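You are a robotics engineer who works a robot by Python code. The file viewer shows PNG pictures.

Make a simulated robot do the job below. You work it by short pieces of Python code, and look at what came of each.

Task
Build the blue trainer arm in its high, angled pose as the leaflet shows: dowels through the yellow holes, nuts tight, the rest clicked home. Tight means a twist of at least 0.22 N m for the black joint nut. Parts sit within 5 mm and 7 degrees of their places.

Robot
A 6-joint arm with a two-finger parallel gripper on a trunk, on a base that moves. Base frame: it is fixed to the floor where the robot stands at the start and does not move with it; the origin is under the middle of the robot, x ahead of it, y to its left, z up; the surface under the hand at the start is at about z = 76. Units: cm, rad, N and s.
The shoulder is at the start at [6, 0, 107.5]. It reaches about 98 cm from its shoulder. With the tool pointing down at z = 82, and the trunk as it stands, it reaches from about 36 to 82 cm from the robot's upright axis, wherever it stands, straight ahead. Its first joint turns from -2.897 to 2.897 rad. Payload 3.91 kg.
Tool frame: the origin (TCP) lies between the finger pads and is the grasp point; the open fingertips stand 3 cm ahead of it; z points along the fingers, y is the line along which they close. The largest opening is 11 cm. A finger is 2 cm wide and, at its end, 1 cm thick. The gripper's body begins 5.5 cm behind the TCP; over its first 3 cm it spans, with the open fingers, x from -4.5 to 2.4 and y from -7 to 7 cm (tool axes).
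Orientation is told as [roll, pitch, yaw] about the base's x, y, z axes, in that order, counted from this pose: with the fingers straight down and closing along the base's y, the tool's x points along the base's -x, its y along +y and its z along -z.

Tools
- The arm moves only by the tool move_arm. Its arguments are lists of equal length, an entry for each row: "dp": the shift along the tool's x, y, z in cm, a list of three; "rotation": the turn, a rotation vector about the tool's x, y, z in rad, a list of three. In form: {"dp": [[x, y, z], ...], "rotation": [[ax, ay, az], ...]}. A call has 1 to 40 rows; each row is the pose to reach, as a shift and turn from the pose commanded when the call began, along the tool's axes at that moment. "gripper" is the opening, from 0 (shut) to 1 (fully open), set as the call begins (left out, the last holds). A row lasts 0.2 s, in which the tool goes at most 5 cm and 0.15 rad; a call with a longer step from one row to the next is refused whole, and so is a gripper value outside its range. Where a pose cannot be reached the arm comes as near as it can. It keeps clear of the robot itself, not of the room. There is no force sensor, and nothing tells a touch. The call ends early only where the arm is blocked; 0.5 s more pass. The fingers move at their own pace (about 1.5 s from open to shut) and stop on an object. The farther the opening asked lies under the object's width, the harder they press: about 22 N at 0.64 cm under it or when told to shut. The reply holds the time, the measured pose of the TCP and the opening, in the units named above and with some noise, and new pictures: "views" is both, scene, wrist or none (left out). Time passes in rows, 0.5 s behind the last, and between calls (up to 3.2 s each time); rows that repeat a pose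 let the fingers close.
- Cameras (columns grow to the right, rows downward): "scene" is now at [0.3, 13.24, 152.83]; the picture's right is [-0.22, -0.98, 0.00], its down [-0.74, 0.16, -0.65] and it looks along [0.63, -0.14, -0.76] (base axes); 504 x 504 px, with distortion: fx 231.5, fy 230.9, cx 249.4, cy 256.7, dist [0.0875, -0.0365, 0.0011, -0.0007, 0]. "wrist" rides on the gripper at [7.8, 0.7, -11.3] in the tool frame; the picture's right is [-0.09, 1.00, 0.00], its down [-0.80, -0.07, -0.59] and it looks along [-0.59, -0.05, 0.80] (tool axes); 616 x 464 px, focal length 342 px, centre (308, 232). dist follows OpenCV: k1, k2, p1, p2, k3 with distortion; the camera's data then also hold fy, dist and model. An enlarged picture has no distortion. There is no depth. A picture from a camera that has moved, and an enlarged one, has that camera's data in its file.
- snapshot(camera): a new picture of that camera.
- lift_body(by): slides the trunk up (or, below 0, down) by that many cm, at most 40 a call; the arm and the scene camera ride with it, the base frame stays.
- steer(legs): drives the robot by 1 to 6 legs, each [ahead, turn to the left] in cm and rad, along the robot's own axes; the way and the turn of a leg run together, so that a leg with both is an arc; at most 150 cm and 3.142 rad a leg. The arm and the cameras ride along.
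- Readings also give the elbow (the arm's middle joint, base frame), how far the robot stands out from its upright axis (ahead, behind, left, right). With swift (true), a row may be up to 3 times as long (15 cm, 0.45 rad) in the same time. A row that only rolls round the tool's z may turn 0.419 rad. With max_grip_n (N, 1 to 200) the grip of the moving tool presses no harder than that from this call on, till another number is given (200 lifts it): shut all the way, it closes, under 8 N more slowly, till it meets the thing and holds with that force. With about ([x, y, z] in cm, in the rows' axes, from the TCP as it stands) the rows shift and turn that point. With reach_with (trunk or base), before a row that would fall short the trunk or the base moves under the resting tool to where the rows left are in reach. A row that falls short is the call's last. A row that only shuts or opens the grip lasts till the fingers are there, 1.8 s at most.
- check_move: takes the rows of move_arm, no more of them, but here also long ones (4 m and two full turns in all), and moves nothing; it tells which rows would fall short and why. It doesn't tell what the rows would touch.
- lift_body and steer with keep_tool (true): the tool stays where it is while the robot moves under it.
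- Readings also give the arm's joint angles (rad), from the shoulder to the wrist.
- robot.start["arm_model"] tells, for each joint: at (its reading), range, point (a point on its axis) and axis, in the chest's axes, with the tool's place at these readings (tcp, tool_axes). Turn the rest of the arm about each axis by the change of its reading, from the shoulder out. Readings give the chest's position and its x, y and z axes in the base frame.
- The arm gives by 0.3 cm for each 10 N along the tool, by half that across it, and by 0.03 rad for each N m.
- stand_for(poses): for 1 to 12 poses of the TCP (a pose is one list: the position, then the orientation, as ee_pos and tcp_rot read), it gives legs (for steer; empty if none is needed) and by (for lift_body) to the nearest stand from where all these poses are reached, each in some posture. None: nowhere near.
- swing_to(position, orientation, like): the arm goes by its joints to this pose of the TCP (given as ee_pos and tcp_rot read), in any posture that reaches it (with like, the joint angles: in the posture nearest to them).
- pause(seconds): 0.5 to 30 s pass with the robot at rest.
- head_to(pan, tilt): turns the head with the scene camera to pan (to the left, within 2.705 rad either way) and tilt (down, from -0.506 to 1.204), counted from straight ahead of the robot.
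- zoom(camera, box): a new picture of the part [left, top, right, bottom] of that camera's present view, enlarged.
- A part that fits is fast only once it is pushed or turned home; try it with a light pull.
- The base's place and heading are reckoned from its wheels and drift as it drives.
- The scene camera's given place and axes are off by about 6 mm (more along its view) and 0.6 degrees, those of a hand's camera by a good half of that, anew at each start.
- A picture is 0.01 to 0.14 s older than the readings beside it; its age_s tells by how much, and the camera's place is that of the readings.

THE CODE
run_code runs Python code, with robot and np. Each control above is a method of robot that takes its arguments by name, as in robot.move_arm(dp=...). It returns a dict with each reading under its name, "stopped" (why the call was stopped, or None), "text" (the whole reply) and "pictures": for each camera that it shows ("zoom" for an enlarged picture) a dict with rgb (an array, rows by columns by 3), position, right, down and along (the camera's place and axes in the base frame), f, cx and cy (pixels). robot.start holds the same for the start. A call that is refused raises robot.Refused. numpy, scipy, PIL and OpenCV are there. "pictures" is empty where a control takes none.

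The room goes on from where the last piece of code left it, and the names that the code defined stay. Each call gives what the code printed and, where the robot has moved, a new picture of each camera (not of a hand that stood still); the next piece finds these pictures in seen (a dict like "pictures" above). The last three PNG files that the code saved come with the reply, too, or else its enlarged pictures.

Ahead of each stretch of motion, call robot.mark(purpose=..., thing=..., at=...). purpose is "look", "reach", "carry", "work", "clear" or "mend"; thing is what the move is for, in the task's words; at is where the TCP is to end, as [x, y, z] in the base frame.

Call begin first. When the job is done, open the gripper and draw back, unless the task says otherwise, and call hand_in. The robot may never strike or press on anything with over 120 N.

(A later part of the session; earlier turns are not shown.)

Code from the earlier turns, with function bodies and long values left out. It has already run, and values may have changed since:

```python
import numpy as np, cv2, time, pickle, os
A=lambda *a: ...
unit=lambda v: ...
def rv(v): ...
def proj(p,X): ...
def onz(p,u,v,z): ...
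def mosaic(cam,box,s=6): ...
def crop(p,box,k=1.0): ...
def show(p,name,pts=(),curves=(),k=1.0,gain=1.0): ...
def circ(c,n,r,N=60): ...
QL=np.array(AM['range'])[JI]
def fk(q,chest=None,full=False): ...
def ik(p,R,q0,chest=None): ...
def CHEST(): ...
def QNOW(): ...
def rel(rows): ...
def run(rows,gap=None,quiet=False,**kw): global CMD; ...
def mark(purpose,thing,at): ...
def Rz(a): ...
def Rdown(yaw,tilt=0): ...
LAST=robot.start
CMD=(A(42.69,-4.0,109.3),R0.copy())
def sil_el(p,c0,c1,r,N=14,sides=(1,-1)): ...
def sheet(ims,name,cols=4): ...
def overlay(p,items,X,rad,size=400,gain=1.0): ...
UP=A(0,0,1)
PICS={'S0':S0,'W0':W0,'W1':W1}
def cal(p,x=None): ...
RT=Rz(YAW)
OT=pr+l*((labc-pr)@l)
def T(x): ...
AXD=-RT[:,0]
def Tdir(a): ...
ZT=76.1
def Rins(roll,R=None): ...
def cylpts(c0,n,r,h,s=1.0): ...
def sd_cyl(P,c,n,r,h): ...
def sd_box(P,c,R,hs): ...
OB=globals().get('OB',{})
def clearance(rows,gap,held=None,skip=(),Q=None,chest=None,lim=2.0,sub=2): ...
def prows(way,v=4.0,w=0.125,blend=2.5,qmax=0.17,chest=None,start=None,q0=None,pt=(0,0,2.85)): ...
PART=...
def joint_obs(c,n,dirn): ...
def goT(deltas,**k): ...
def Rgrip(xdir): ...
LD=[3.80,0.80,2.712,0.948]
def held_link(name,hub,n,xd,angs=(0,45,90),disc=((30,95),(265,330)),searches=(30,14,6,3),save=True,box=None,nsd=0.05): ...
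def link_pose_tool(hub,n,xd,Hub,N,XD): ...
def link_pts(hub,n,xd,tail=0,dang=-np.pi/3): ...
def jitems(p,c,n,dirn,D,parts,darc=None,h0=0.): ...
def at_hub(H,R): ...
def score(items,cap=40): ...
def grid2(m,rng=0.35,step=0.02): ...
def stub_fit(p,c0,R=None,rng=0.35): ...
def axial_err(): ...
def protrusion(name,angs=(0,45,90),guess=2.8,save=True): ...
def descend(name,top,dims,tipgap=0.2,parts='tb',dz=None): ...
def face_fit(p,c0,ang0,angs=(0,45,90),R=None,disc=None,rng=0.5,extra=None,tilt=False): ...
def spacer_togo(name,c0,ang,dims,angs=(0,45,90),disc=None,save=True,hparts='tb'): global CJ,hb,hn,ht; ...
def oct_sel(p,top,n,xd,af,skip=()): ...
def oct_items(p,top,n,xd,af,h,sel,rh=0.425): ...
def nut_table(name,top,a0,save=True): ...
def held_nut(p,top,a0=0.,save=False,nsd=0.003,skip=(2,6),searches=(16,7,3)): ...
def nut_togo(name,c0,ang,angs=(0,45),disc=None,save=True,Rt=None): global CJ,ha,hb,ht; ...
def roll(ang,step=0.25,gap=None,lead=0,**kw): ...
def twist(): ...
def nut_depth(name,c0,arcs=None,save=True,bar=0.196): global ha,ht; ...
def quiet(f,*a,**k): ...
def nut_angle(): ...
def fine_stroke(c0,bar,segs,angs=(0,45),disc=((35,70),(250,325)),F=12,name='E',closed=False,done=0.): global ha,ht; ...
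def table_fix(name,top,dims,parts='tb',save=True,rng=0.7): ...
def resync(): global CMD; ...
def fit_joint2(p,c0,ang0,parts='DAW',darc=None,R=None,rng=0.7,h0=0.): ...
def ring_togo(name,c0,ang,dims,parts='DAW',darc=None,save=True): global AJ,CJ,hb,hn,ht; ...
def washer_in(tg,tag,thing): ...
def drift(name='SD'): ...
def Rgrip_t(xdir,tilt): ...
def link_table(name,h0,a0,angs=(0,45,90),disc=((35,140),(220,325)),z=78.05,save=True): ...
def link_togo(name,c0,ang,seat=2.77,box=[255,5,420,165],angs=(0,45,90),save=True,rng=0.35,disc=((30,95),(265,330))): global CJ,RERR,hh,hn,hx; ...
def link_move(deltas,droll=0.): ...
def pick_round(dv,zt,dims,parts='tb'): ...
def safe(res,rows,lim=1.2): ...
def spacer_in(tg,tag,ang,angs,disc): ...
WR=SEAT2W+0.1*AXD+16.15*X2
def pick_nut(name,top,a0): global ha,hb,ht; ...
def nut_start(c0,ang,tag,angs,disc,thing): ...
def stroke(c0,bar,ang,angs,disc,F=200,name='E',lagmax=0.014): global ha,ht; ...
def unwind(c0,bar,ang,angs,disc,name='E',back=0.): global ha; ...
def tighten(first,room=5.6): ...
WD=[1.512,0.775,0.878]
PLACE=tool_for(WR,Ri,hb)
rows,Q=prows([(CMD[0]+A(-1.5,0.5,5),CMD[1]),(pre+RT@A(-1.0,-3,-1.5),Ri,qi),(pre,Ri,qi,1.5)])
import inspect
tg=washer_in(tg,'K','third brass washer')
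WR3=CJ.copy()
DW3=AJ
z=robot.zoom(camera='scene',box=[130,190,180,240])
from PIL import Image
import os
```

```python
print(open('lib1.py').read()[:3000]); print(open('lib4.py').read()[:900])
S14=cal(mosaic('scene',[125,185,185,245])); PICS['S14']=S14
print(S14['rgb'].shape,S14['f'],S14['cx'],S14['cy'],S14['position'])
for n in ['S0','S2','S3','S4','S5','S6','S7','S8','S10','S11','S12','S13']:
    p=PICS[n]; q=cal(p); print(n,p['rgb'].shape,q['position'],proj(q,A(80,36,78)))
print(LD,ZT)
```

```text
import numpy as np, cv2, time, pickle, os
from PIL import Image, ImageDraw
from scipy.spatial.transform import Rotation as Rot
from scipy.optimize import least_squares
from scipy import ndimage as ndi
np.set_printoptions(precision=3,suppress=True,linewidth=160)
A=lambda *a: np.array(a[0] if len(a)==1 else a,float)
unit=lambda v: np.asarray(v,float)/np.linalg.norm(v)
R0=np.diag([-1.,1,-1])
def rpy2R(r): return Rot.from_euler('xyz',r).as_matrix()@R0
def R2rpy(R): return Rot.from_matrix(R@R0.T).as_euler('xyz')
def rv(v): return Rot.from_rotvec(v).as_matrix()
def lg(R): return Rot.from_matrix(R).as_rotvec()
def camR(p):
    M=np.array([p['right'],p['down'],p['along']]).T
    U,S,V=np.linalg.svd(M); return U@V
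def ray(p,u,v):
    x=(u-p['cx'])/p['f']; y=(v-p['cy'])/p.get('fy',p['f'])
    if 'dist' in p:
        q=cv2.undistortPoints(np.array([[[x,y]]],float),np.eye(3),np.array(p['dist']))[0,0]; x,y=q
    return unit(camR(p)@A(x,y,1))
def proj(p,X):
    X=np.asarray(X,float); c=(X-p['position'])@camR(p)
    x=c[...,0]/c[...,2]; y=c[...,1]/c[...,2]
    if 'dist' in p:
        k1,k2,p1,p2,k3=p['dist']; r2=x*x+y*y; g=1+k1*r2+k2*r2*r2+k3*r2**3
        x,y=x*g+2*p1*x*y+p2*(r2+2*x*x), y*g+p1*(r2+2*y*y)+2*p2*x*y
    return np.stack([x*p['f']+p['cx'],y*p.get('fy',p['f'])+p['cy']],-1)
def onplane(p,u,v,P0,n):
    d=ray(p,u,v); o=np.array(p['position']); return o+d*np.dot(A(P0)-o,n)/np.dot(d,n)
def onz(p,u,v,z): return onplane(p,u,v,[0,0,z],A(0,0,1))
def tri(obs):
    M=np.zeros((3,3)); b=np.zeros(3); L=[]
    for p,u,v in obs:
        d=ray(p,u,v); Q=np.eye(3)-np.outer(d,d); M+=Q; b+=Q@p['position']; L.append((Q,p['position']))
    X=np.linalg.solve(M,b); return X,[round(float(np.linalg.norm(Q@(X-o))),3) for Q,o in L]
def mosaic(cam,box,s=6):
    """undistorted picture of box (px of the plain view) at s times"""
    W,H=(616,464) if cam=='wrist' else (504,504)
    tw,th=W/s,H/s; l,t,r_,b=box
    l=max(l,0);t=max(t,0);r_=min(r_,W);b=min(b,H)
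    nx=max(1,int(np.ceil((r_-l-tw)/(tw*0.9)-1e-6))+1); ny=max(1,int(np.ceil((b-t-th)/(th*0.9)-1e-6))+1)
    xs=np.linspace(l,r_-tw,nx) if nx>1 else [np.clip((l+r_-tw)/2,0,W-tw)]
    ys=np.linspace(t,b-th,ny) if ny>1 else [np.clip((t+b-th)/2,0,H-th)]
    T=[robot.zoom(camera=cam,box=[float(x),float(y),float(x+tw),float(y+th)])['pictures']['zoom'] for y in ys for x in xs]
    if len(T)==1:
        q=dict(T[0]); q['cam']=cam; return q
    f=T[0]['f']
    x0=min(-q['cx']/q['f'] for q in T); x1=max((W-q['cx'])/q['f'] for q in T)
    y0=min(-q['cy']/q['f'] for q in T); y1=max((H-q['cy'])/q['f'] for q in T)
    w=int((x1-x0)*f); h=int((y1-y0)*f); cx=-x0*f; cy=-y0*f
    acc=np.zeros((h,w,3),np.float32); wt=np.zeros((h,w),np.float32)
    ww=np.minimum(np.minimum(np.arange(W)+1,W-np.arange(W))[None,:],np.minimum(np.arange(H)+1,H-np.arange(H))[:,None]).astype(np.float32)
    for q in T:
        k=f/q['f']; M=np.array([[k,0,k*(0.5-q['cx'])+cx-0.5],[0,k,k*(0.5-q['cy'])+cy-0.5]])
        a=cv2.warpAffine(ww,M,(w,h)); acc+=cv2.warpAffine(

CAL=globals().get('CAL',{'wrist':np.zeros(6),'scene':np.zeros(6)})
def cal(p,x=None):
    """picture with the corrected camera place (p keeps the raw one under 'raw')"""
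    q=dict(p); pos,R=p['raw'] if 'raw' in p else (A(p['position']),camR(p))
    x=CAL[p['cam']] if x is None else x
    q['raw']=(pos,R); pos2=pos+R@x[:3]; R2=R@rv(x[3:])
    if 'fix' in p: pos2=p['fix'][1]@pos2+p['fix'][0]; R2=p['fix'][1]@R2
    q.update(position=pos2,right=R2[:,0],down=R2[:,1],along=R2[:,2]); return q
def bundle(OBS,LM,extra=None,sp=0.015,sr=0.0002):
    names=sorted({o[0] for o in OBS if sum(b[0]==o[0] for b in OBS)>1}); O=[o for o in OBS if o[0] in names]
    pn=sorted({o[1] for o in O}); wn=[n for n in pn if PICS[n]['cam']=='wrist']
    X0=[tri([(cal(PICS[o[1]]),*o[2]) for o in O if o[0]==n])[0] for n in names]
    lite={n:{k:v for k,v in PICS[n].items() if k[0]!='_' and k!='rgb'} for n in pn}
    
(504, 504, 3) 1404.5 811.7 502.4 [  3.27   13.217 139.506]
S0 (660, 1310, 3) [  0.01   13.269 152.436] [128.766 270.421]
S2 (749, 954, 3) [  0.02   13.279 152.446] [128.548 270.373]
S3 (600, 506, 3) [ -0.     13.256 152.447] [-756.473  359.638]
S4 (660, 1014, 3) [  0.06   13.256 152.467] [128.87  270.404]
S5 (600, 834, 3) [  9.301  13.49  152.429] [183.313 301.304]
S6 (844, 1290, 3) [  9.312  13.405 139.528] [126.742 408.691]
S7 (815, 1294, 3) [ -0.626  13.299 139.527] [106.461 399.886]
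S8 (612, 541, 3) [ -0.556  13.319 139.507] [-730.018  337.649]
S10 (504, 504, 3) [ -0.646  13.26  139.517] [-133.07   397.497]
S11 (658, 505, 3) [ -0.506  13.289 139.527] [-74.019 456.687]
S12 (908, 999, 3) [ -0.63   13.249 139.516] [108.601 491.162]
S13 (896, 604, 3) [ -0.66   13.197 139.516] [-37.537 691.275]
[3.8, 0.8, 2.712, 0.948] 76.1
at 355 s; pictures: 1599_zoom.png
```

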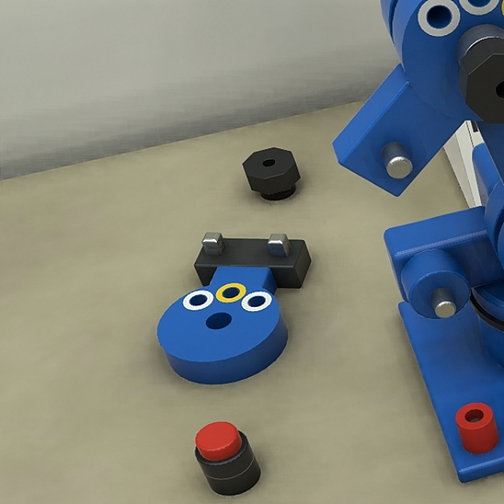

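```python
k=504/900*50/84
def a2s(u,v):  # a.png px -> S14 px through rays
    pz=dict(z['pictures']['zoom']); pz['cam']='scene'; return cal(pz),u*504/900,v*504/900
def P(u,v,zz): p,a,b=a2s(u,v); return onz(p,a,b,zz)
hub=P(357,654,78.05); yel=P(394,571,78.05); xd=unit(yel-hub); yd=np.cross(UP,xd); print(hub,np.arctan2(xd[1],xd[0]),np.linalg.norm(yel-hub))
def loc(X): return A((X-hub)@xd,(X-hub)@yd,X[2]-76.05)
for zz in (78.05,78.25,78.45):
    print(zz,[loc(P(u,v,zz)) for u,v in [(285,489),(584,498),(614,413)]])
print([loc(P(u,v,76.05)) for u,v in [(311,551),(603,557),(633,477)]])
print([loc(P(u,v,78.05)) for u,v in [(354,493),(329,551),(511,497),(485,556)]])
for zz in (79.3,79.6): print([loc(P(u,v,zz)) for u,v in [(333,403),(531,408)]])
print([loc(P(u,v,78.15)) for u,v in [(324,458),(361,459),(523,462),(559,463)]])
```

```text
[77.604 36.87  78.05 ] -0.22803103727688548 2.7124089469978188
78.05 [array([5.397, 3.26 , 2.   ]), array([ 5.295, -3.521,  2.   ]), array([ 8.284, -3.413,  2.   ])]
78.25 [array([5.161, 3.12 , 2.2  ]), array([ 5.06 , -3.639,  2.2  ]), array([ 8.039, -3.532,  2.2  ])]
78.45 [array([4.925, 2.98 , 2.4  ]), array([ 4.824, -3.757,  2.4  ]), array([ 7.794, -3.651,  2.4  ])]
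[array([5.61 , 3.392, 0.   ]), array([ 5.608, -3.32 ,  0.   ]), array([ 8.431, -3.277,  0.   ])]
[array([5.308, 1.673, 2.   ]), array([3.332, 1.632, 2.   ]), array([ 5.279, -1.879,  2.   ]), array([ 3.271, -1.859,  2.   ])]
[array([6.906, 2.234, 3.25 ]), array([ 6.869, -2.25 ,  3.25 ])]
[array([6.537, 2.024, 3.55 ]), array([ 6.501, -2.438,  3.55 ])]
[array([6.375, 2.647, 2.1  ]), array([6.367, 1.803, 2.1  ]), array([ 6.375, -1.875,  2.1  ]), array([ 6.366, -2.695,  2.1  ])]
at 355 s; pictures: none, as the robot has not moved
```

```python
HUB3=A(77.604,36.87,78.05); A3=-0.228; xd3=A(np.cos(A3),np.sin(A3),0)
def arc(ch,s,a):
    cp,cR=ch; h=np.arctan2(cR[1,0],cR[0,0])
    dx,dy=(s*np.sin(a)/a,s*(1-np.cos(a))/a) if abs(a)>1e-6 else (s,0)
    return cp+Rz(h)@A(dx,dy,0),Rz(a)@cR
print(CHEST())
G=HUB3+6.0*xd3; G[2]=79.15; RG=Rgrip(-xd3); print(G,RG[:,0])
hh0=RG.T@(HUB3-G); hn0=RG.T@UP; hx0=RG.T@xd3; print(hh0,hn0,hx0)
SEAT3=WR3+2.77*AXD
Pp,Rp=link_pose_tool(hh0,hn0,hx0,SEAT3,AXD,Tdir(DW3)); print(Pp,Rp)
for s,a in [(0,0),(6.5,0),(7,0.197),(8,0.197)]:
  for dz in (0,-5,-10):
    ch=arc(CHEST(),s,a); ch=(ch[0]+A(0,0,dz),ch[1])
    print('leg',s,a,'dz',dz)
    print('  pick',*ik(G,RG,A(0.3,1.2,0.6,0,1.3,0.5),ch))
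    print('  pick+6',*ik(G+6*UP,RG,A(0.3,1.2,0.6,0,1.3,0.5),ch))
    print('  link pre',*ik(Pp+5.3*AXD,Rp,A(-0.3,-0.2,2.4,-0.5,-0.7,1.7),ch))
    print('  link in',*ik(Pp,Rp,A(-0.3,-0.2,2.4,-0.5,-0.7,1.7),ch))
    print('  spacer pre',*ik(SEAT3+(3.6+3.3)*AXD,Rins(-1.39),A(-0.3,-0.2,2.4,-0.5,-0.7,-1.7),ch))
print(QL)
```

```text
(array([ 3.36, -0.1 , 94.45]), array([[ 1.   , -0.006,  0.   ],
       [ 0.006,  1.   ,  0.   ],
       [-0.   , -0.   ,  1.   ]]))
[83.449 35.514 79.15 ] [-0.974  0.226  0.   ]
[ 6.  -0.   1.1] [ 0.  0. -1.] [-1.  0.  0.]
[ 64.     -2.189 114.55 ] [[-0.193 -0.035  0.981]
 [ 0.965  0.173  0.196]
 [-0.176  0.984  0.   ]]
leg 0 0 dz 0
  pick [-0.441  1.413  0.196  0.     1.455  0.676] 4.127074847850219
  pick+6 [-0.441  1.339  0.196  0.     1.519  0.676] 4.623476715757558
  link pre [ 0.246 -0.122  2.364 -0.644 -0.783  1.883] 2.045871561131302e-14
  link in [ 0.182 -0.003  2.24  -0.565 -0.75   1.828] 3.450260829934907e-11
  spacer pre [ 0.06  -0.167  2.441 -0.378 -0.74  -1.466] 8.602487871026219e-14
leg 0 0 dz -5
  pick [-0.441  1.351  0.196  0.     1.509  0.676] 4.515514142703148
  pick+6 [-0.441  1.278  0.196  0.     1.567  0.676] 5.312939597148332
  link pre [ 0.246 -0.191  2.275 -0.76  -0.662  2.037] 5.608778768710833e-14
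  link in [ 0.182 -0.067  2.157 -0.669 -0.63   1.962] 1.8200632023145444e-10
  spacer pre [ 0.06  -0.244  2.352 -0.465 -0.588 -1.356] 3.1885462700508923e-11
leg 0 0 dz -10
  pick [-0.441  1.29   0.196  0.     1.558  0.676] 5.155219423358671
  pick+6 [-0.441  1.218  0.196  0.     1.61   0.676] 6.247991948220583
  link pre [ 0.246 -0.237  2.173 -0.919 -0.562  2.23 ] 5.35151956799264e-14
  link in [ 0.182 -0.112  2.059 -0.817 -0.524  2.139] 2.389433743158298e-14
  spacer pre [ 0.06  -0.294  2.249 -0.601 -0.455 -1.199] 1.6438067731772532e-14
leg 6.5 0 dz 0
  pick [-0.478  1.269  0.487  0.     1.385  0.712] 1.662060366879886e-14
  pick+6 [-0.478  1.266  0.332  0.     1.544  0.712] 3.472963236808354e-14
  link pre [ 0.313 -0.29   2.509 -0.74  -0.798  1.961] 2.80138895265895e-14
  link in [ 0.223 -0.16   2.4   -0.617 -0.771  1.864] 1.2286779809301043e-10
  spacer pre [ 0.081 -0.348  2.566 -0.443 -0.686 -1.402] 0.6619988974408226
leg 6.5 0 dz -5
  pick [-0.478  1.257  0.377  0.     1.507  0.712] 3.119111690664874e-14
  pick+6 [-0.478  1.267  0.196  0.     1.667  0.712] 0.5847664309609688
  link pre [ 0.313 -0.362  2.411 -0.875 -0.68   2.144] 2.1824469701639367e-12
  link in [ 0.223 -0.23   2.31  -0.735 -0.645  2.019] 3.2433480026618835e-14
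  spacer pre [ 0.078 -0.43   2.486 -0.535 -0.55  -1.283] 3.798024732755642e-14
leg 6.5 0 dz -10
  pick [-0.478  1.28   0.196  0.     1.658  0.712] 0.4173175901640626
  pick+6 [-0.478  1.204  0.196  0.     1.712  0.712] 1.5777310893765395
  link pre [ 0.313 -0.406  2.3   -1.048 -0.591  2.359] 9.989151080156308e-11
  link in [ 0.223 -0.276  2.205 -0.898 -0.541  2.216] 1.7686120184068512e-14
  spacer pre [ 0.078 -0.477  2.373 -0.713 -0.419 -1.083] 7.403029482140039e-12
leg 7 0.197 dz 0
  pick [-0.261  1.191  0.647  0.     1.303  0.692] 3.799594950111687e-14
  pick+6 [-0.261  1.152  0.565  0.     1.425  0.692] 4.454327596792868e-11
  link pre [ 0.587 -0.281  2.502 -0.826 -0.843  2.019] 2.8263055974897057e-14
  link in [ 0.486 -0.156  2.397 -0.698 -0.802  1.922] 6.532107922407804e-14
  spacer pre [ 0.368 -0.351  2.566 -0.575 -0.719 -1.301] 0.7302415212873853
leg 7 0.197 dz -5
  pick [-0.261  1.155  0.584  0.     1.402  0.692] 6.826280246299815e-13
  pick+6 [-0.261  1.165  0.403  0.     1.573  0.692] 4.441106806312909e-13
  link pre [ 0.587 -0.353  2.404 -0.957 -0.736  2.205] 1.6461679532527995e-14
  link in [ 0.486 -0.226  2.306 -0.818 -0.685  2.085] 2.1539775053167134e-11
  spacer pre [ 0.365 -0.434  2.488 -0.678 -0.594 -1.162] 4.7235700766991655e-14
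leg 7 0.197 dz -10
  pick [-0.261  1.156  0.449  0.     1.537  0.692] 1.5209015088390798e-14
  pick+6 [-0.261  1.201  0.196  0.     1.732  0.692] 0.6614776925619059
  link pre [ 0.587 -0.397  2.294 -1.117 -0.657  2.413] 7.814595917321785e-14
  link in [ 0.486 -0.272  2.202 -0.977 -0.591  2.282] 1.8696077450614298e-14
  spacer pre [ 0.365 -0.481  2.375 -0.867 -0.479 -0.944] 1.8880985117294655e-14
leg 8 0.197 dz 0
  pick [-0.266  1.143  0.745  0.     1.253  0.697] 2.918431346191439e-12
  pick+6 [-0.266  1.095  0.678  0.     1.368  0.697] 3.3012033354162647e-14
  link pre [ 0.607 -0.306  2.521 -0.851 -0.851  2.039] 2.692559661319221e-14
  link in [ 0.499 -0.18   2.419 -0.715 -0.807  1.935] 4.2205144410344576e-13
  spacer pre [ 0.384 -0.378  2.566 -0.627 -0.697 -1.252] 1.3561964977102996
leg 8 0.197 dz -5
  pick [-0.266  1.101  0.693  0.     1.347  0.697] 1.062178533581748e-10
  pick+6 [-0.266  1.084  0.567  0.     1.491  0.697] 2.3685479005203454e-14
  link pre [ 0.607 -0.378  2.422 -0.984 -0.746  2.229] 2.946136788195861e-14
  link in [ 0.499 -0.251  2.327 -0.838 -0.691  2.102] 2.0700814427196656e-14
  spacer pre [ 0.378 -0.463  2.506 -0.709 -0.592 -1.133] 3.145817111304805e-14
leg 8 0.197 dz -10
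  pick [-0.266  1.083  0.595  0.     1.463  0.697] 1.6970530779690382e-10
  pick+6 [-0.266  1.148  0.301  0.     1.692  0.697] 3.2505360320202294e-13
  link pre [ 0.607 -0.422  2.31  -1.144 -0.671  2.438] 1.7716154669231782e-12
  link in [ 0.499 -0.297  2.221 -0.999 -0.599  2.303] 2.1659557302131146e-14
  spacer pre [ 0.378 -0.509  2.391 -0.904 -0.48  -0.906] 2.108206594775219e-13
[[-2.862  2.862]
 [-1.466  2.059]
 [ 0.035  2.566]
 [-2.862  2.862]
 [-2.007  2.007]
 [-3.002  3.002]]
at 355 s; pictures: none, as the robot has not moved
```

```python
def toT(X): return RT.T@(A(X)-OT)
for k_,L in OB.items():
    print(k_,[(e[0],np.round(toT(e[1]),1).tolist())+((round(e[3],2),round(e[4],2)) if e[0]=='c' else (np.round(e[3],1).tolist(),)) for e in L])
OB['axle3']=joint_obs(WR3,AXD,Tdir(DW3))
st=(CMD[0]+0.1*AXD,CMD[1])
V3=G+A(-6.7,0,0)-2.0*xd3+7*UP
way=[(st[0]+7.0*AXD,CMD[1],None,3.0),
     (A(52.5,20,104),Rdown(0.35,0.85)@rv([0,0,-2.2]),A(-0.4,0.1,2.0,-0.1,0.3,-0.6)),
     (A(62,36,92),Rgrip_t(-xd3,0)@np.eye(3),A(-0.55,0.6,1.4,0,1.1,0.7)),
     (V3,RG,A(-0.5,1.1,0.7,0,1.4,0.7))]
for w_ in way: print(ik(w_[0],w_[1],QNOW() if w_[2] is None else w_[2]))
```

```text
spC [('c', [-24.1, -46.0, -1.2], 1.35, 1.2)]
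nutC [('c', [31.6, 14.7, -1.2], 2.1, 2.4)]
motA [('c', [-14.2, -16.5, -1.2], 1.7, 4.1)]
motB [('c', [-15.4, 8.9, -1.2], 1.7, 4.1)]
motC [('c', [3.7, 21.7, -1.2], 1.7, 4.1)]
cw [('c', [-6.8, -29.5, -1.2], 2.1, 2.0)]
table [('b', [7.5, -8.0, -2.7], [37.0, 62.0, 1.5])]
leaflet [('b', [27.0, -13.3, 10.7], [7.0, 15.0, 12.0])]
stand [('b', [6.2, -0.0, -0.6], [8.3, 9.6, 0.6]), ('c', [7.6, -0.0, 0.0], 5.3, 6.3), ('c', [6.4, -0.0, 10.5], 3.8, 2), ('b', [8.7, 0.0, 10.0], [2.5, 3.0, 4.3]), ('b', [7.7, 6.0, 8.0], [1.5, 3.4, 2.0]), ('c', [6.4, 7.4, 8.0], 1.75, 2.05)]
bosspeg [('c', [4.4, 7.4, 8.0], 0.65, 1.7)]
reds [('c', [0.0, 7.6, 0.0], 1.1, 2.13), ('c', [-0.0, -7.6, 0.0], 1.1, 2.13)]
jaw1 [('b', [-20.5, -29.1, -0.6], [1.0, 3.8, 0.6])]
handlink [('c', [16.2, 20.5, -1.2], 3.8, 1.9), ('b', [22.6, 17.7, 0.3], [1.3, 3.8, 1.6])]
L1 [('c', [3.6, 0.1, 10.3], 3.8, 1.85), ('c', [3.6, 3.2, 26.1], 3.8, 1.95), ('b', [2.6, 1.6, 18.2], [8.0, 1.9, 1.0]), ('c', [1.8, 1.6, 18.2], 0.65, 1.5)]
stack1 [('c', [1.8, 0.1, 10.3], 1.35, 2.2), ('c', [-0.4, 0.1, 10.3], 1.9, 1.4)]
L2 [('c', [0.6, 3.4, 26.0], 3.8, 1.85), ('c', [0.6, -8.8, 36.4], 3.8, 1.95), ('b', [-0.3, 0.6, 28.4], [12.4, 1.9, 1.0]), ('c', [-1.2, -2.7, 31.2], 0.65, 1.5), ('c', [-1.2, 8.6, 21.6], 0.65, 1.5)]
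axle3 [('c', [-1.3, -8.9, 36.5], 0.8, 3.75), ('c', [-1.3, -8.9, 36.5], 0.4, 4.8), ('c', [-1.3, -11.5, 36.9], 0.5, 2.95)]
stack2 [('c', [-1.2, 3.4, 26.0], 1.35, 2.2), ('c', [-3.4, 3.4, 26.0], 1.9, 1.4)]
(array([ 0.073, -0.18 ,  2.452, -0.398, -0.741, -1.691]), 1.7265693502833987e-14)
(array([-0.47 , -0.113,  2.264, -0.58 ,  0.173, -1.543]), 3.9396700782117276e-14)
(array([-0.594,  0.683,  1.279,  0.   ,  1.18 ,  0.829]), 3.885153526589585e-12)
(array([-0.497,  1.115,  0.612,  0.   ,  1.414,  0.731]), 8.115931177780613e-11)
at 355 s; pictures: none, as the robot has not moved
```

```python
def Rq(q): return fk(A(q))[1]
p_ret=st[0]+6.5*AXD
qm=A(-0.47,0.0,2.15,-0.2,0.25,-0.5); 
way=[(p_ret,CMD[1],None,3.0),
     (A(52.0,21,104),Rq(qm),qm),
     (A(64,36,91),Rq([-0.58,0.72,1.22,0,1.05,0.55]),A(-0.58,0.72,1.22,0,1.05,0.55)),
     (V3,RG,A(-0.5,1.1,0.7,0,1.4,0.7))]
rows,Q=prows(way,start=st)
res=clearance(rows[4:],9.0,Q=Q[4:],lim=4)
print(np.array([toT(p+2.85*R[:,2]) for p,R in rows]).round(1).tolist())
```

```text
rows 31 q end [-0.497  1.115  0.612  0.     1.414  0.731] q4max 2.44 j6 -0.73..1.41 
clear: [(0.3, 'finger', 'L2', 15), (2.0, 'body', 'L2', 18), (2.2, 'finger', 'stack2', 10), (3.5, 'forearm', 'L2', 26)]
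[[-2.1, -9.0, 36.2], [-3.9, -9.0, 36.2], [-6.2, -8.8, 36.1], [-7.7, -7.9, 35.6], [-8.2, -6.4, 34.7], [-8.4, -4.8, 33.7], [-8.6, -3.1, 32.7], [-8.8, -1.4, 31.7], [-9.0, 0.3, 30.7], [-9.2, 2.0, 29.7], [-9.4, 3.8, 28.7], [-9.6, 5.5, 27.7], [-9.8, 7.2, 26.7], [-10.0, 9.0, 25.7], [-9.8, 10.5, 24.6], [-9.0, 11.9, 23.4], [-7.8, 13.0, 22.1], [-6.5, 14.2, 20.7], [-5.3, 15.4, 19.4], [-4.0, 16.5, 18.1], [-2.7, 17.7, 16.8], [-1.4, 18.9, 15.4], [-0.1, 20.1, 14.1], [1.2, 21.3, 12.7], [2.9, 22.1, 11.3], [5.0, 22.3, 10.0], [7.4, 21.9, 8.8], [9.7, 21.4, 7.7], [11.6, 20.9, 6.7], [12.7, 20.7, 6.2], [13.1, 20.6, 6.0]]
at 355 s; pictures: none, as the robot has not moved
```

```python
qm=A(-0.6,0.05,2.15,-0.15,0.35,-0.35)
way=[(st[0]+8*AXD,CMD[1],None,3.0),
     (A(48.5,25,103),Rq(qm),qm),
     (A(63,38,91),Rq([-0.62,0.72,1.22,0,1.05,0.6]),A(-0.62,0.72,1.22,0,1.05,0.6)),
     (V3,RG,A(-0.5,1.1,0.7,0,1.4,0.7))]
rows,Q=prows(way,start=st)
res=clearance(rows[4:],9.0,Q=Q[4:],lim=4)
print(robot.check_move(**rel(rows))['text'][:200])
if min(v[0] for v in res.values())>2:
    mark('clear','third brass washer',st[0]+8*AXD); goT([(-0.1,0,0)],gap=5.0)
    mark('reach','hand link',V3); run(rows,gap=9.0)
```

```text
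rows 32 q end [-0.497  1.115  0.612  0.     1.414  0.731] q4max 2.48 j6 -0.73..1.41 
clear: [(3.5, 'forearm', 'L2', 27), (3.8, 'finger', 'L2', 17)]
every row is in reach
t 356.0 pos [63.38, 3.49, 113.55] err(tool) [-0.008 -0.029 -0.142] rot [-0.002 -0.003  0.001] gap 5.05 q [ 0.017 -0.01   2.283 -0.321 -0.726 -1.749] 
t 362.9 pos [74.59, 35.86, 86.06] err(tool) [ 0.181 -0.151  0.09 ] rot [ 0.     0.    -0.001] gap 8.96 q [-0.496  1.101  0.641  0.     1.398  0.73 ]
at 363 s; pictures: scene, wrist
```

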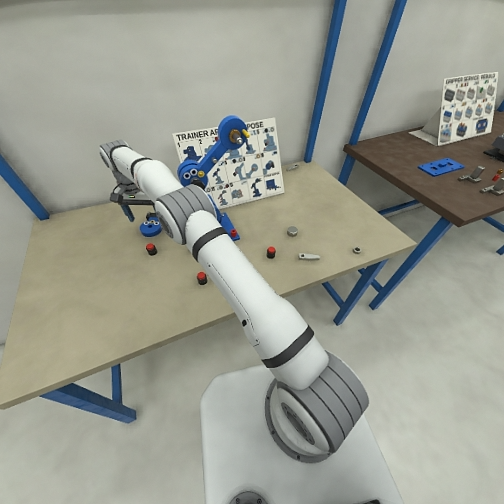

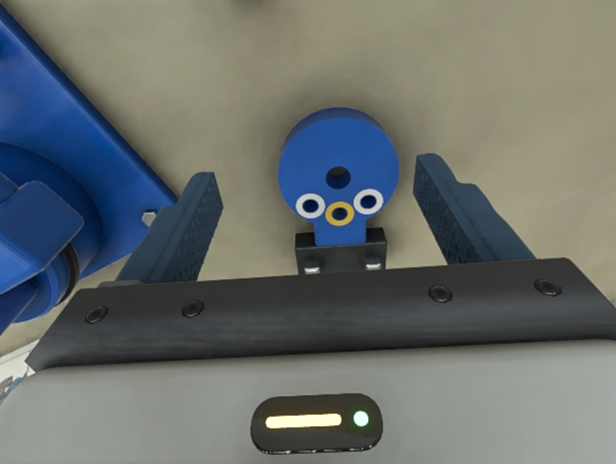

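```python
h3,a3=None,None
out=link_table('L3a',HUB3,A3,angs=(-45,0,45),disc=((50,310),)); print(out)
p_,R_,pts=fk(QNOW(),None,True); print(np.array(pts), LAST['elbow'] if 'elbow' in LAST else [k for k in LAST])
Sx=cal(mosaic('scene',[90,130,260,300],s=3)); 
u=unit(pts[4]-pts[2]); 
cur=[circ(pts[2]+t*u,u,r_) for t,r_ in [(12,5.0),(20,4.5),(28,4.5)]]+[circ(pts[2],np.cross(u,UP),6.0)]
show(Sx,'a.png',pts=pts[2:],curves=cur,k=1.6)
def armclr(q,ch,rf=6.0):
    pts=fk(q,ch,True)[2]; W=cylpts(pts[2],pts[4]-pts[2],rf,np.linalg.norm(pts[4]-pts[2]),1.0)
    return min((min((sd_cyl(W,*e[1:]) if e[0]=='c' else sd_box(W,*e[1:])).min() for e in L),o) for o,L in OB.items())
for s,a in [(6.5,0),(8,0),(7,0.197),(10,0.3)]:
  for dz in (0,6,13,20):
    ch=arc(CHEST(),s,a); ch=(ch[0]+A(0,0,dz),ch[1])
    q,e=ik(G,RG,A(-0.3,1.2,0.6,0,1.3,0.5),ch); print(s,a,dz,q,round(e,2),armclr(q,ch),fk(q,ch,True)[2][2])
```

```text
L3a tool-cmd [ 0.16  -0.015 -0.106] [ 0.299 -0.8   -0.835]
L3a [77.493 36.726 78.194 -0.226] 0.69 0.98
(array([77.493, 36.726, 78.194, -0.226]), array([74.641, 35.987, 86.256]))
[[  9.347  -0.062  78.469]
 [  9.35   -0.061  94.469]
 [ 42.112  17.929 109.194]
 [ 52.898  23.857 110.9  ]
 [ 74.626  35.795 106.612]
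 [ 74.635  35.8    99.612]] [42.21, 17.89, 109.34]
6.5 0 0 [-0.478  1.269  0.487 -0.     1.385  0.712] 0.0 (np.float64(-0.7391412591587567), 'L2') [ 50.647  18.265 102.751]
6.5 0 6 [-0.478  1.333  0.516 -0.     1.292  0.712] 0.0 (np.float64(-0.9224224238471388), 'L2') [ 51.047  18.476 106.2  ]
6.5 0 13 [-0.478  1.459  0.444 -0.     1.238  0.712] 0.0 (np.float64(-0.9389702996818083), 'L2') [ 51.406  18.664 108.159]
6.5 0 20 [-0.478  1.668  0.196 -0.     1.27   0.712] 0.36 (np.float64(-0.9568410234956992), 'L2') [ 50.758  18.324 106.803]
8 0 0 [-0.487  1.181  0.668 -0.     1.292  0.721] 0.0 (np.float64(-0.8796647326778527), 'L2') [ 51.202  18.176 106.177]
8 0 6 [-0.487  1.251  0.687 -0.     1.203  0.721] 0.0 (np.float64(-0.8319616995904263), 'L2') [ 51.846  18.523 109.43 ]
8 0 13 [-0.487  1.366  0.642 -0.     1.133  0.721] 0.0 (np.float64(-0.45137671842623517), 'L2') [ 52.522  18.886 111.902]
8 0 20 [-0.487  1.527  0.497 -0.     1.118  0.721] 0.0 (np.float64(-0.22103554774450052), 'L2') [ 52.693  18.978 112.445]
7 0.197 0 [-0.261  1.191  0.647 -0.     1.303  0.692] 0.0 (np.float64(-0.8986571512697046), 'L2') [ 50.65   19.09  105.779]
7 0.197 6 [-0.261  1.261  0.667 -0.     1.213  0.692] 0.0 (np.float64(-0.508846558491685), 'L2') [ 51.274  19.403 109.047]
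7 0.197 13 [-0.261  1.376  0.62  -0.     1.145  0.692] 0.0 (np.float64(-0.0427398865852755), 'L2') [ 51.923  19.728 111.482]
7 0.197 20 [-0.261  1.542  0.463 -0.     1.136  0.692] 0.0 (np.float64(0.07175947082273959), 'L2') [ 52.024  19.779 111.814]
10 0.3 0 [-0.157  1.056  0.922 -0.     1.163  0.692] 0.0 (np.float64(-0.14857040391813836), 'L2') [ 51.728  19.653 110.843]
10 0.3 6 [-0.157  1.133  0.935 -0.     1.073  0.692] 0.0 (np.float64(0.9503072544266997), 'L2') [ 52.755  20.167 113.982]
10 0.3 13 [-0.157  1.244  0.904 -0.     0.993  0.692] 0.0 (np.float64(2.145574693380393), 'L1') [ 53.887  20.733 116.699]
10 0.3 20 [-0.157  1.38   0.818 -0.     0.943  0.692] 0.0 (np.float64(2.7288873214149363), 'L1') [ 54.683  21.13  118.323]
at 363 s; pictures: z1.png, a.png
```

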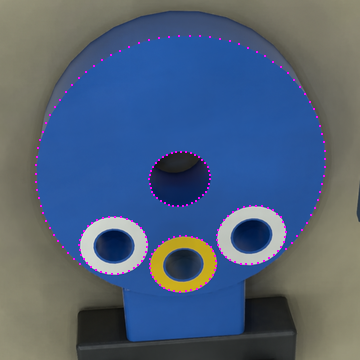

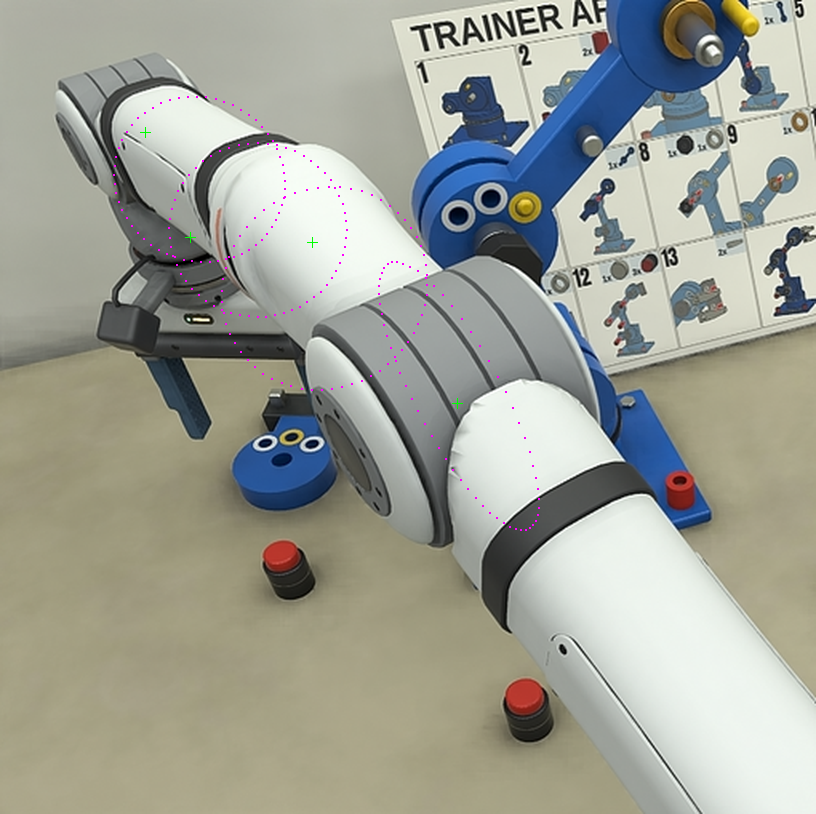

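```python
u=unit(pts[4]-pts[3]); side=unit(np.cross(u,UP)); uu=unit(pts[2]-pts[1])
print((pts[2]-pts[3])@u, np.linalg.norm(pts[4]-pts[3]), (pts[2]-pts[3])@np.cross(side,u))
def sil(p,c0,c1,r): return [e[0] for e in sil_el(p,c0,c1,r,N=40)]
cur=sil(Sx,pts[3]+4*u,pts[4]-4*u,3.6)+sil(Sx,pts[3]-6*u,pts[3]+4*u,4.0)+[circ(pts[2]+s*side,side,4.8) for s in (-4.5,4.5)]+[circ(pts[4]+s*side,side,3.8) for s in (-4.2,4.2)]+sil(Sx,pts[2]-7*uu,pts[2]-18*uu,3.8)
show(Sx,'a.png',pts=pts[2:],curves=cur,k=1.8)
print({k:v for k,v in LAST.items() if k not in('pictures','text')})
print(robot.start['text'][-900:])
```

```text
-11.836881084637394 25.16025324254181 -3.778258150869063
{'stopped': None, 't': 362.9, 'ee_pos': [74.59, 35.86, 86.06], 'tcp_rot': [0.0, 0.0, -0.227], 'finger_gap': 8.96, 'joint angles': [-0.496, 1.101, 0.0, 0.641, 0.0, 1.398, 0.73], 'elbow': [42.21, 17.89, 109.34], "joints allow a turn about the tool's z of": [2.269, -3.665], 'trunk travel left (down, up)': [-37.1, 23.9], 'robot x, y, heading': [3.67, 0.06, 0.007], 'stands out': [76.8, 26.0, 41.5, 26.3], 'chest position': [3.36, -0.1, 94.45], 'chest axes': [[1.0, 0.0063, -0.0002], [-0.0063, 1.0, 0.0], [0.0002, 0.0, 1.0]], 'head pan, tilt': [-0.218, 0.862]}
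t: 0.0
ee_pos: [42.69, -4.06, 109.24]
tcp_rot: [-0.001, -0.001, 0.0]
finger_gap: 10.99
joint angles: [0.108, 0.01, 0.0, 2.155, 0.0, 0.976, -0.108]
elbow: [10.36, -0.35, 147.71]
trunk travel left (down, up): [-50.0, 11.0]
robot x, y, heading: [-0.04, 0.34, 0.004]
stands out: [47.6, 26.0, 26.3, 26.3]
chest position: [0.09, 0.04, 107.54]
chest axes: [[1.0, 0.0, -0.0001], [0.0, 1.0, 0.0], [0.0001, 0.0, 1.0]]
head pan, tilt: [-0.218, 0.862]
at 363 s; pictures: a.png
```

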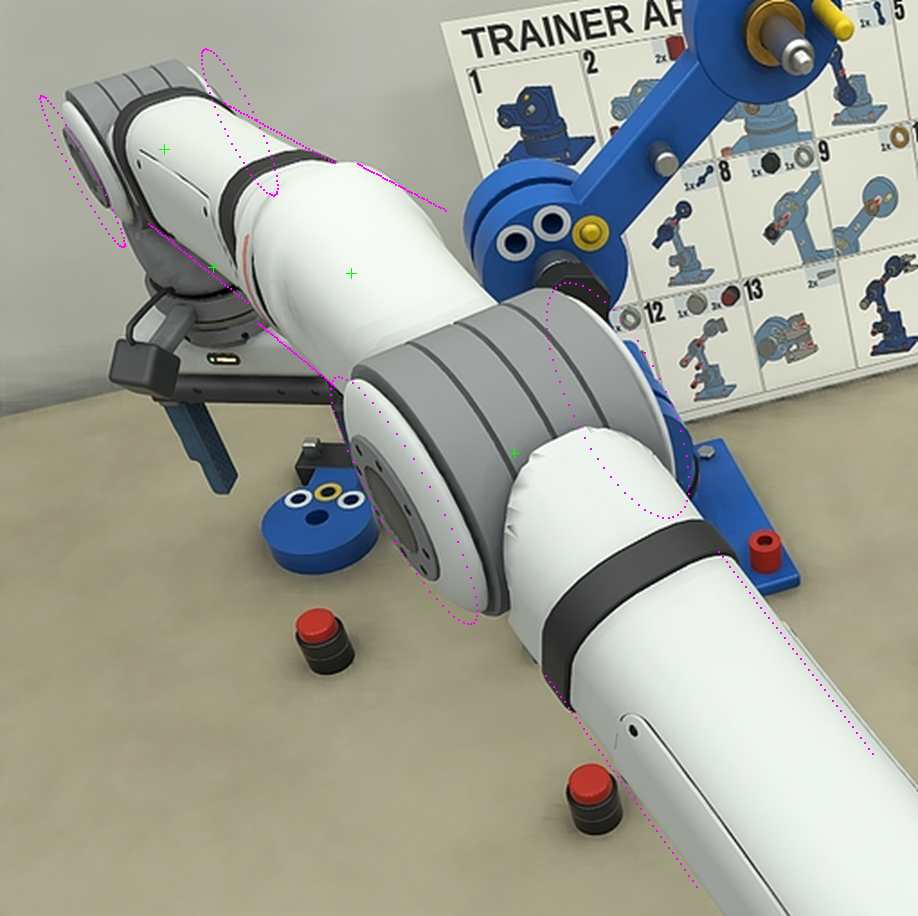

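```python
def armpts(q,ch=None,s=1.5):
    p,R,pts=fk(q[:6],ch,True); u=unit(pts[4]-pts[3]); uu=unit(pts[2]-pts[1]); side=unit(np.cross(uu,UP))
    w=unit(np.cross(u,R[:,2])) if abs(q[4])>0.05 else side
    return np.vstack([cylpts(pts[3]-5*u,u,4.1,9,s),cylpts(pts[3]+4*u,u,3.7,19,s),cylpts(pts[2]-5*side,side,4.9,10,s),
        cylpts(pts[2],pts[3]-4*u-pts[2],4.1,np.linalg.norm(pts[3]-4*u-pts[2]),s),cylpts(pts[4]-4.4*w,w,3.9,8.8,s),cylpts(pts[2],-uu,4.1,25,s)])
def obd(W,skip=()):
    return min((round(float(min((sd_cyl(W,*e[1:]) if e[0]=='c' else sd_box(W,*e[1:])).min() for e in L)),1),o) for o,L in OB.items() if o not in skip)
def armclr(q,ch=None): return obd(armpts(q,ch))
print('now',armclr(QNOW()))
DD=RT[:,0]; LL=RT[:,1]
def stand(d,l,hd=0.1974,z=94.45): return (A(*(d*DD+l*LL)[:2],z),Rz(hd))
NUT=A(93.9,34.1,79.2)
for nm,X,R_ in [('link',G,RG),('nut',NUT,Rdown(0.2))]:
  for d in ((10,14,18) if nm=='link' else (17,19)):
    for l in (-2,4,8,12,16,20):
        o=[]
        for zc in (94.45,101,107.5):
            ch=stand(d,l,z=zc); q,e=ik(X,R_,A(-0.3,1.2,0.6,0,1.3,0.5),ch); o.append((round(e,1),round(q[2],2),armclr(q,ch)))
        print(nm,d,l,o)
sc=cal(dict(seen['scene'],cam='scene'))
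for uv in [(134,420),(130,410),(48,390),(336,322),(395,281)]: print(uv,[ (RT.T@onz(sc,*uv,zz)).round(1) for zz in (0,5)])
Image.fromarray(mosaic('scene',[20,330,188,450],s=3)['rgb']).save('a.png')
```

```text
now (6.2, 'L2')
link 10 -2 [(0.0, np.float64(0.6), (1.0, 'L2')), (0.0, np.float64(0.62), (2.0, 'L2')), (0.0, np.float64(0.57), (2.8, 'L2'))]
link 10 4 [(0.0, np.float64(0.75), (3.4, 'L2')), (0.0, np.float64(0.77), (4.5, 'L2')), (0.0, np.float64(0.73), (5.3, 'L1'))]
link 10 8 [(0.0, np.float64(0.81), (4.8, 'L2')), (0.0, np.float64(0.83), (5.8, 'L1')), (0.0, np.float64(0.79), (6.5, 'L1'))]
link 10 12 [(0.0, np.float64(0.85), (5.8, 'L2')), (0.0, np.float64(0.86), (6.9, 'L1')), (0.0, np.float64(0.83), (7.6, 'L1'))]
link 10 16 [(0.0, np.float64(0.87), (6.7, 'L2')), (0.0, np.float64(0.88), (7.9, 'L1')), (0.0, np.float64(0.85), (8.6, 'L1'))]
link 10 20 [(0.0, np.float64(0.87), (7.4, 'L2')), (0.0, np.float64(0.88), (8.8, 'L2')), (0.0, np.float64(0.85), (9.3, 'L1'))]
link 14 -2 [(0.0, np.float64(0.95), (2.8, 'L2')), (0.0, np.float64(0.96), (4.2, 'L1')), (0.0, np.float64(0.93), (5.3, 'L1'))]
link 14 4 [(0.0, np.float64(1.05), (4.9, 'L2')), (0.0, np.float64(1.06), (6.1, 'L1')), (0.0, np.float64(1.03), (7.1, 'L1'))]
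link 14 8 [(0.0, np.float64(1.09), (6.1, 'L1')), (0.0, np.float64(1.1), (7.2, 'L1')), (0.0, np.float64(1.07), (8.2, 'L1'))]
link 14 12 [(0.0, np.float64(1.12), (7.2, 'L1')), (0.0, np.float64(1.13), (8.3, 'L1')), (0.0, np.float64(1.1), (9.2, 'L1'))]
link 14 16 [(0.0, np.float64(1.13), (8.2, 'L1')), (0.0, np.float64(1.14), (9.1, 'L1')), (0.0, np.float64(1.12), (9.9, 'L1'))]
link 14 20 [(0.0, np.float64(1.13), (9.1, 'L1')), (0.0, np.float64(1.14), (9.8, 'L1')), (0.0, np.float64(1.12), (10.5, 'L1'))]
link 18 -2 [(0.0, np.float64(1.18), (4.2, 'L1')), (0.0, np.float64(1.19), (5.8, 'L1')), (0.0, np.float64(1.17), (7.3, 'L1'))]
link 18 4 [(0.0, np.float64(1.26), (6.0, 'L1')), (0.0, np.float64(1.27), (7.5, 'L1')), (0.0, np.float64(1.25), (8.8, 'L1'))]
link 18 8 [(0.0, np.float64(1.3), (7.2, 'L1')), (0.0, np.float64(1.31), (8.5, 'L1')), (0.0, np.float64(1.29), (9.7, 'L1'))]
link 18 12 [(0.0, np.float64(1.33), (8.3, 'L1')), (0.0, np.float64(1.34), (9.4, 'L1')), (0.0, np.float64(1.31), (10.4, 'L1'))]
link 18 16 [(0.0, np.float64(1.34), (9.1, 'L1')), (0.0, np.float64(1.35), (10.2, 'L1')), (0.0, np.float64(1.33), (11.1, 'L1'))]
link 18 20 [(0.0, np.float64(1.34), (9.9, 'L1')), (0.0, np.float64(1.35), (10.8, 'L1')), (0.0, np.float64(1.33), (11.4, 'leaflet'))]
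nut 17 -2 [(0.4, np.float64(0.2), (-0.9, 'L1')), (0.3, np.float64(0.2), (-1.0, 'L1')), (0.6, np.float64(0.2), (-1.0, 'L1'))]
nut 17 4 [(0.0, np.float64(0.45), (-0.8, 'L2')), (0.0, np.float64(0.48), (-0.8, 'L2')), (0.0, np.float64(0.4), (-0.5, 'L2'))]
nut 17 8 [(0.0, np.float64(0.53), (-0.5, 'L2')), (0.0, np.float64(0.56), (-0.1, 'L2')), (0.0, np.float64(0.5), (0.2, 'L2'))]
nut 17 12 [(0.0, np.float64(0.57), (0.1, 'L2')), (0.0, np.float64(0.59), (1.5, 'L2')), (0.0, np.float64(0.54), (2.1, 'L2'))]
nut 17 16 [(0.0, np.float64(0.58), (1.3, 'L2')), (0.0, np.float64(0.6), (3.3, 'L2')), (0.0, np.float64(0.55), (3.7, 'L2'))]
nut 17 20 [(0.0, np.float64(0.56), (2.0, 'L2')), (0.0, np.float64(0.58), (4.2, 'L2')), (0.0, np.float64(0.52), (5.3, 'L2'))]
nut 19 -2 [(0.0, np.float64(0.59), (-0.8, 'L2')), (0.0, np.float64(0.61), (-0.9, 'L2')), (0.0, np.float64(0.56), (-0.7, 'L2'))]
nut 19 4 [(0.0, np.float64(0.72), (-0.5, 'L2')), (0.0, np.float64(0.73), (-0.1, 'L2')), (0.0, np.float64(0.69), (1.4, 'L2'))]
nut 19 8 [(0.0, np.float64(0.76), (0.0, 'L2')), (0.0, np.float64(0.78), (1.1, 'L2')), (0.0, np.float64(0.74), (2.9, 'L2'))]
nut 19 12 [(0.0, np.float64(0.79), (1.6, 'L2')), (0.0, np.float64(0.8), (2.8, 'L2')), (0.0, np.float64(0.77), (4.3, 'L2'))]
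nut 19 16 [(0.0, np.float64(0.79), (3.4, 'L2')), (0.0, np.float64(0.81), (4.4, 'L2')), (0.0, np.float64(0.77), (5.7, 'L2'))]
nut 19 20 [(0.0, np.float64(0.78), (4.6, 'L2')), (0.0, np.float64(0.79), (5.9, 'L2')), (0.0, np.float64(0.76), (6.9, 'L2'))]
(134, 420) [array([41.9, 56.5,  0. ]), array([40.6, 55. ,  5. ])]
(130, 410) [array([46.8, 58. ,  0. ]), array([45.4, 56.4,  5. ])]
(48, 390) [array([72.7, 95.2,  0. ]), array([70.3, 92.2,  5. ])]
(336, 322) [array([ 44.6, -64.1,   0. ]), array([ 43.2, -61.3,   5. ])]
(395, 281) [array([  54.8, -121.7,    0. ]), array([  53. , -116.9,    5. ])]
at 363 s; pictures: a.png
```

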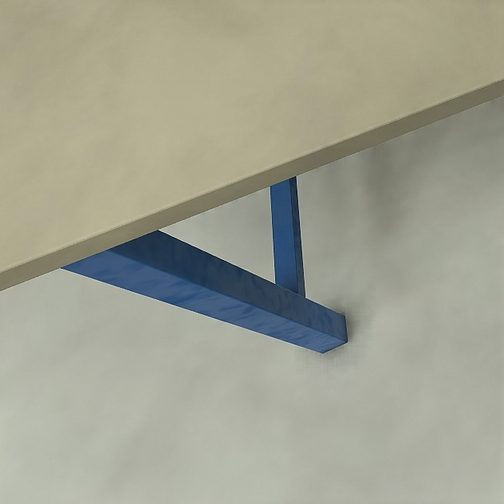

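```python
for d,l in [(18.5,16),(18.5,19)]:
  for zc in (94.45,101,107.5):
    ch=stand(d,l,z=zc); print(d,l,zc)
    for nm,X,R_,g in [('link pre',Pp+5.3*AXD,Rp,A(1.3,0,2.2,-1.5,-1.3,2)),('link in',Pp,Rp,A(1.3,0,2.2,-1.5,-1.3,2)),('sp pre',SEAT3+6.9*AXD,Rins(-1.39),A(1.3,0,2.2,-1.5,-1.3,-1)),('sp in',SEAT3+3.3*AXD,Rins(-1.39),A(1.3,0,2.2,-1.5,-1.3,-1)),
        ('nut pre',SEAT3+7.5*AXD,Rins(-0.2),A(1.3,0,2.2,-1.5,-1.3,-2.5)),('sp pick',A(50.5,-36.3,79.2),Rdown(-0.9),A(1.3,0.8,1.2,0,1.1,0))]:
        q,e=ik(X,R_,g,ch); pp=fk(q,ch,True)[2]; print('  ',nm,q,round(e,2),armclr(q,ch),'elbow',ch[1].T@(pp[2]-ch[0]))
```

```text
18.5 16 94.45
   link pre [ 1.197 -0.053  2.295 -1.331 -1.281  2.258] 0.0 (21.2, 'axle3') elbow [ 6.586 -1.548 40.158]
   link in [ 1.057  0.001  2.236 -1.235 -1.174  2.23 ] 0.0 (16.0, 'axle3') elbow [ 7.872 -3.353 40.007]
   sp pre [ 1.135 -0.178  2.451 -1.279 -1.243 -0.932] 0.0 (21.5, 'axle3') elbow [ 4.57   3.023 40.053]
   sp in [ 1.022 -0.133  2.41  -1.194 -1.163 -0.965] 0.0 (17.9, 'axle3') elbow [ 5.167  1.327 40.161]
   nut pre [ 1.155 -0.184  2.456 -1.293 -1.257 -2.116] 0.0 (22.1, 'axle3') elbow [ 4.525  3.291 40.03 ]
   sp pick [ 1.287  0.83   1.378 -0.     0.934 -0.19 ] 0.0 (18.5, 'spC') elbow [ 14.949 -30.79   24.219]
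18.5 16 101
   link pre [ 1.197  0.068  2.383 -1.277 -1.336  2.049] 0.0 (21.1, 'axle3') elbow [ 8.352 -6.052 39.663]
   link in [ 1.057  0.117  2.32  -1.164 -1.247  2.031] 0.0 (15.9, 'axle3') elbow [10.124 -7.339 39.299]
   sp pre [ 1.135 -0.033  2.543 -1.211 -1.319 -1.166] 0.0 (21.5, 'axle3') elbow [ 7.013 -2.224 40.117]
   sp in [ 1.022  0.006  2.499 -1.114 -1.256 -1.188] 0.0 (17.9, 'axle3') elbow [ 8.072 -3.429 39.991]
   nut pre [ 1.155 -0.039  2.55  -1.229 -1.33  -2.352] 0.0 (22.1, 'axle3') elbow [ 6.874 -2.031 40.131]
   sp pick [ 1.287  0.928  1.387 -0.     0.827 -0.19 ] 0.0 (18.5, 'spC') elbow [ 15.566 -32.91   20.975]
18.5 16 107.5
   link pre [ 1.197  0.225  2.439 -1.236 -1.402  1.843] 0.0 (21.0, 'axle3') elbow [ 10.583 -11.738  38.164]
   link in [ 1.057  0.264  2.374 -1.111 -1.331  1.841] 0.0 (15.8, 'axle3') elbow [ 12.917 -12.283  37.636]
   sp pre [ 1.141  0.171  2.566 -1.191 -1.408 -1.377] 1.08 (21.1, 'axle3') elbow [10.368 -9.57  38.789]
   sp in [ 1.023  0.188  2.555 -1.058 -1.367 -1.406] 0.0 (17.9, 'axle3') elbow [11.807 -9.544 38.606]
   nut pre [ 1.162  0.169  2.566 -1.215 -1.416 -2.561] 1.28 (21.7, 'axle3') elbow [10.137 -9.59  38.81 ]
   sp pick [ 1.287  1.039  1.366 -0.     0.737 -0.19 ] 0.0 (18.5, 'spC') elbow [ 16.157 -34.936  17.048]
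18.5 19 94.45
   link pre [ 1.228  0.014  2.222 -1.354 -1.303  2.27 ] 0.0 (21.3, 'axle3') elbow [ 7.441 -4.091 39.957]
   link in [ 1.096  0.063  2.165 -1.266 -1.2    2.25 ] 0.0 (16.0, 'axle3') elbow [ 8.859 -5.598 39.696]
   sp pre [ 1.177 -0.107  2.384 -1.307 -1.275 -0.927] 0.0 (21.5, 'axle3') elbow [ 5.788  0.457 40.189]
   sp in [ 1.072 -0.068  2.345 -1.231 -1.198 -0.952] 0.0 (17.9, 'axle3') elbow [ 6.482 -0.926 40.178]
   nut pre [ 1.196 -0.112  2.39  -1.321 -1.288 -2.113] 0.0 (22.1, 'axle3') elbow [ 5.713  0.672 40.185]
   sp pick [ 1.3    0.9    1.237 -0.     1.005 -0.202] 0.0 (18.5, 'spC') elbow [ 14.996 -32.462  21.904]
18.5 19 101
   link pre [ 1.228  0.128  2.306 -1.306 -1.35   2.072] 0.0 (21.1, 'axle3') elbow [ 8.961 -8.347 39.203]
   link in [ 1.096  0.172  2.246 -1.203 -1.263  2.06 ] 0.0 (15.9, 'axle3') elbow [10.819 -9.405 38.776]
   sp pre [ 1.177  0.029  2.472 -1.249 -1.339 -1.148] 0.0 (21.5, 'axle3') elbow [ 7.875 -4.567 39.887]
   sp in [ 1.072  0.063  2.43  -1.161 -1.278 -1.164] 0.0 (17.9, 'axle3') elbow [ 8.99  -5.529 39.696]
   nut pre [ 1.196  0.024  2.478 -1.265 -1.35  -2.336] 0.0 (22.1, 'axle3') elbow [ 7.717 -4.417 39.911]
   sp pick [ 1.3    0.993  1.247 -0.     0.902 -0.202] 0.0 (18.5, 'spC') elbow [ 15.501 -34.28   18.682]
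18.5 19 107.5
   link pre [ 1.228  0.273  2.359 -1.268 -1.406  1.878] 0.0 (21.1, 'axle3') elbow [ 10.841 -13.604  37.506]
   link in [ 1.096  0.31   2.297 -1.154 -1.336  1.878] 0.0 (15.8, 'axle3') elbow [ 13.208 -14.048  36.957]
   sp pre [ 1.177  0.205  2.526 -1.207 -1.417 -1.369] 0.0 (21.5, 'axle3') elbow [ 10.527 -10.952  38.403]
   sp in [ 1.072  0.231  2.482 -1.111 -1.371 -1.37 ] 0.0 (17.9, 'axle3') elbow [ 12.129 -11.289  38.081]
   nut pre [ 1.196  0.201  2.532 -1.224 -1.425 -2.559] 0.0 (22.1, 'axle3') elbow [ 10.27  -10.899  38.448]
   sp pick [ 1.3    1.101  1.223 -0.     0.817 -0.202] 0.0 (18.5, 'spC') elbow [ 15.982 -36.012  14.756]
at 363 s; pictures: none, as the robot has not moved
```

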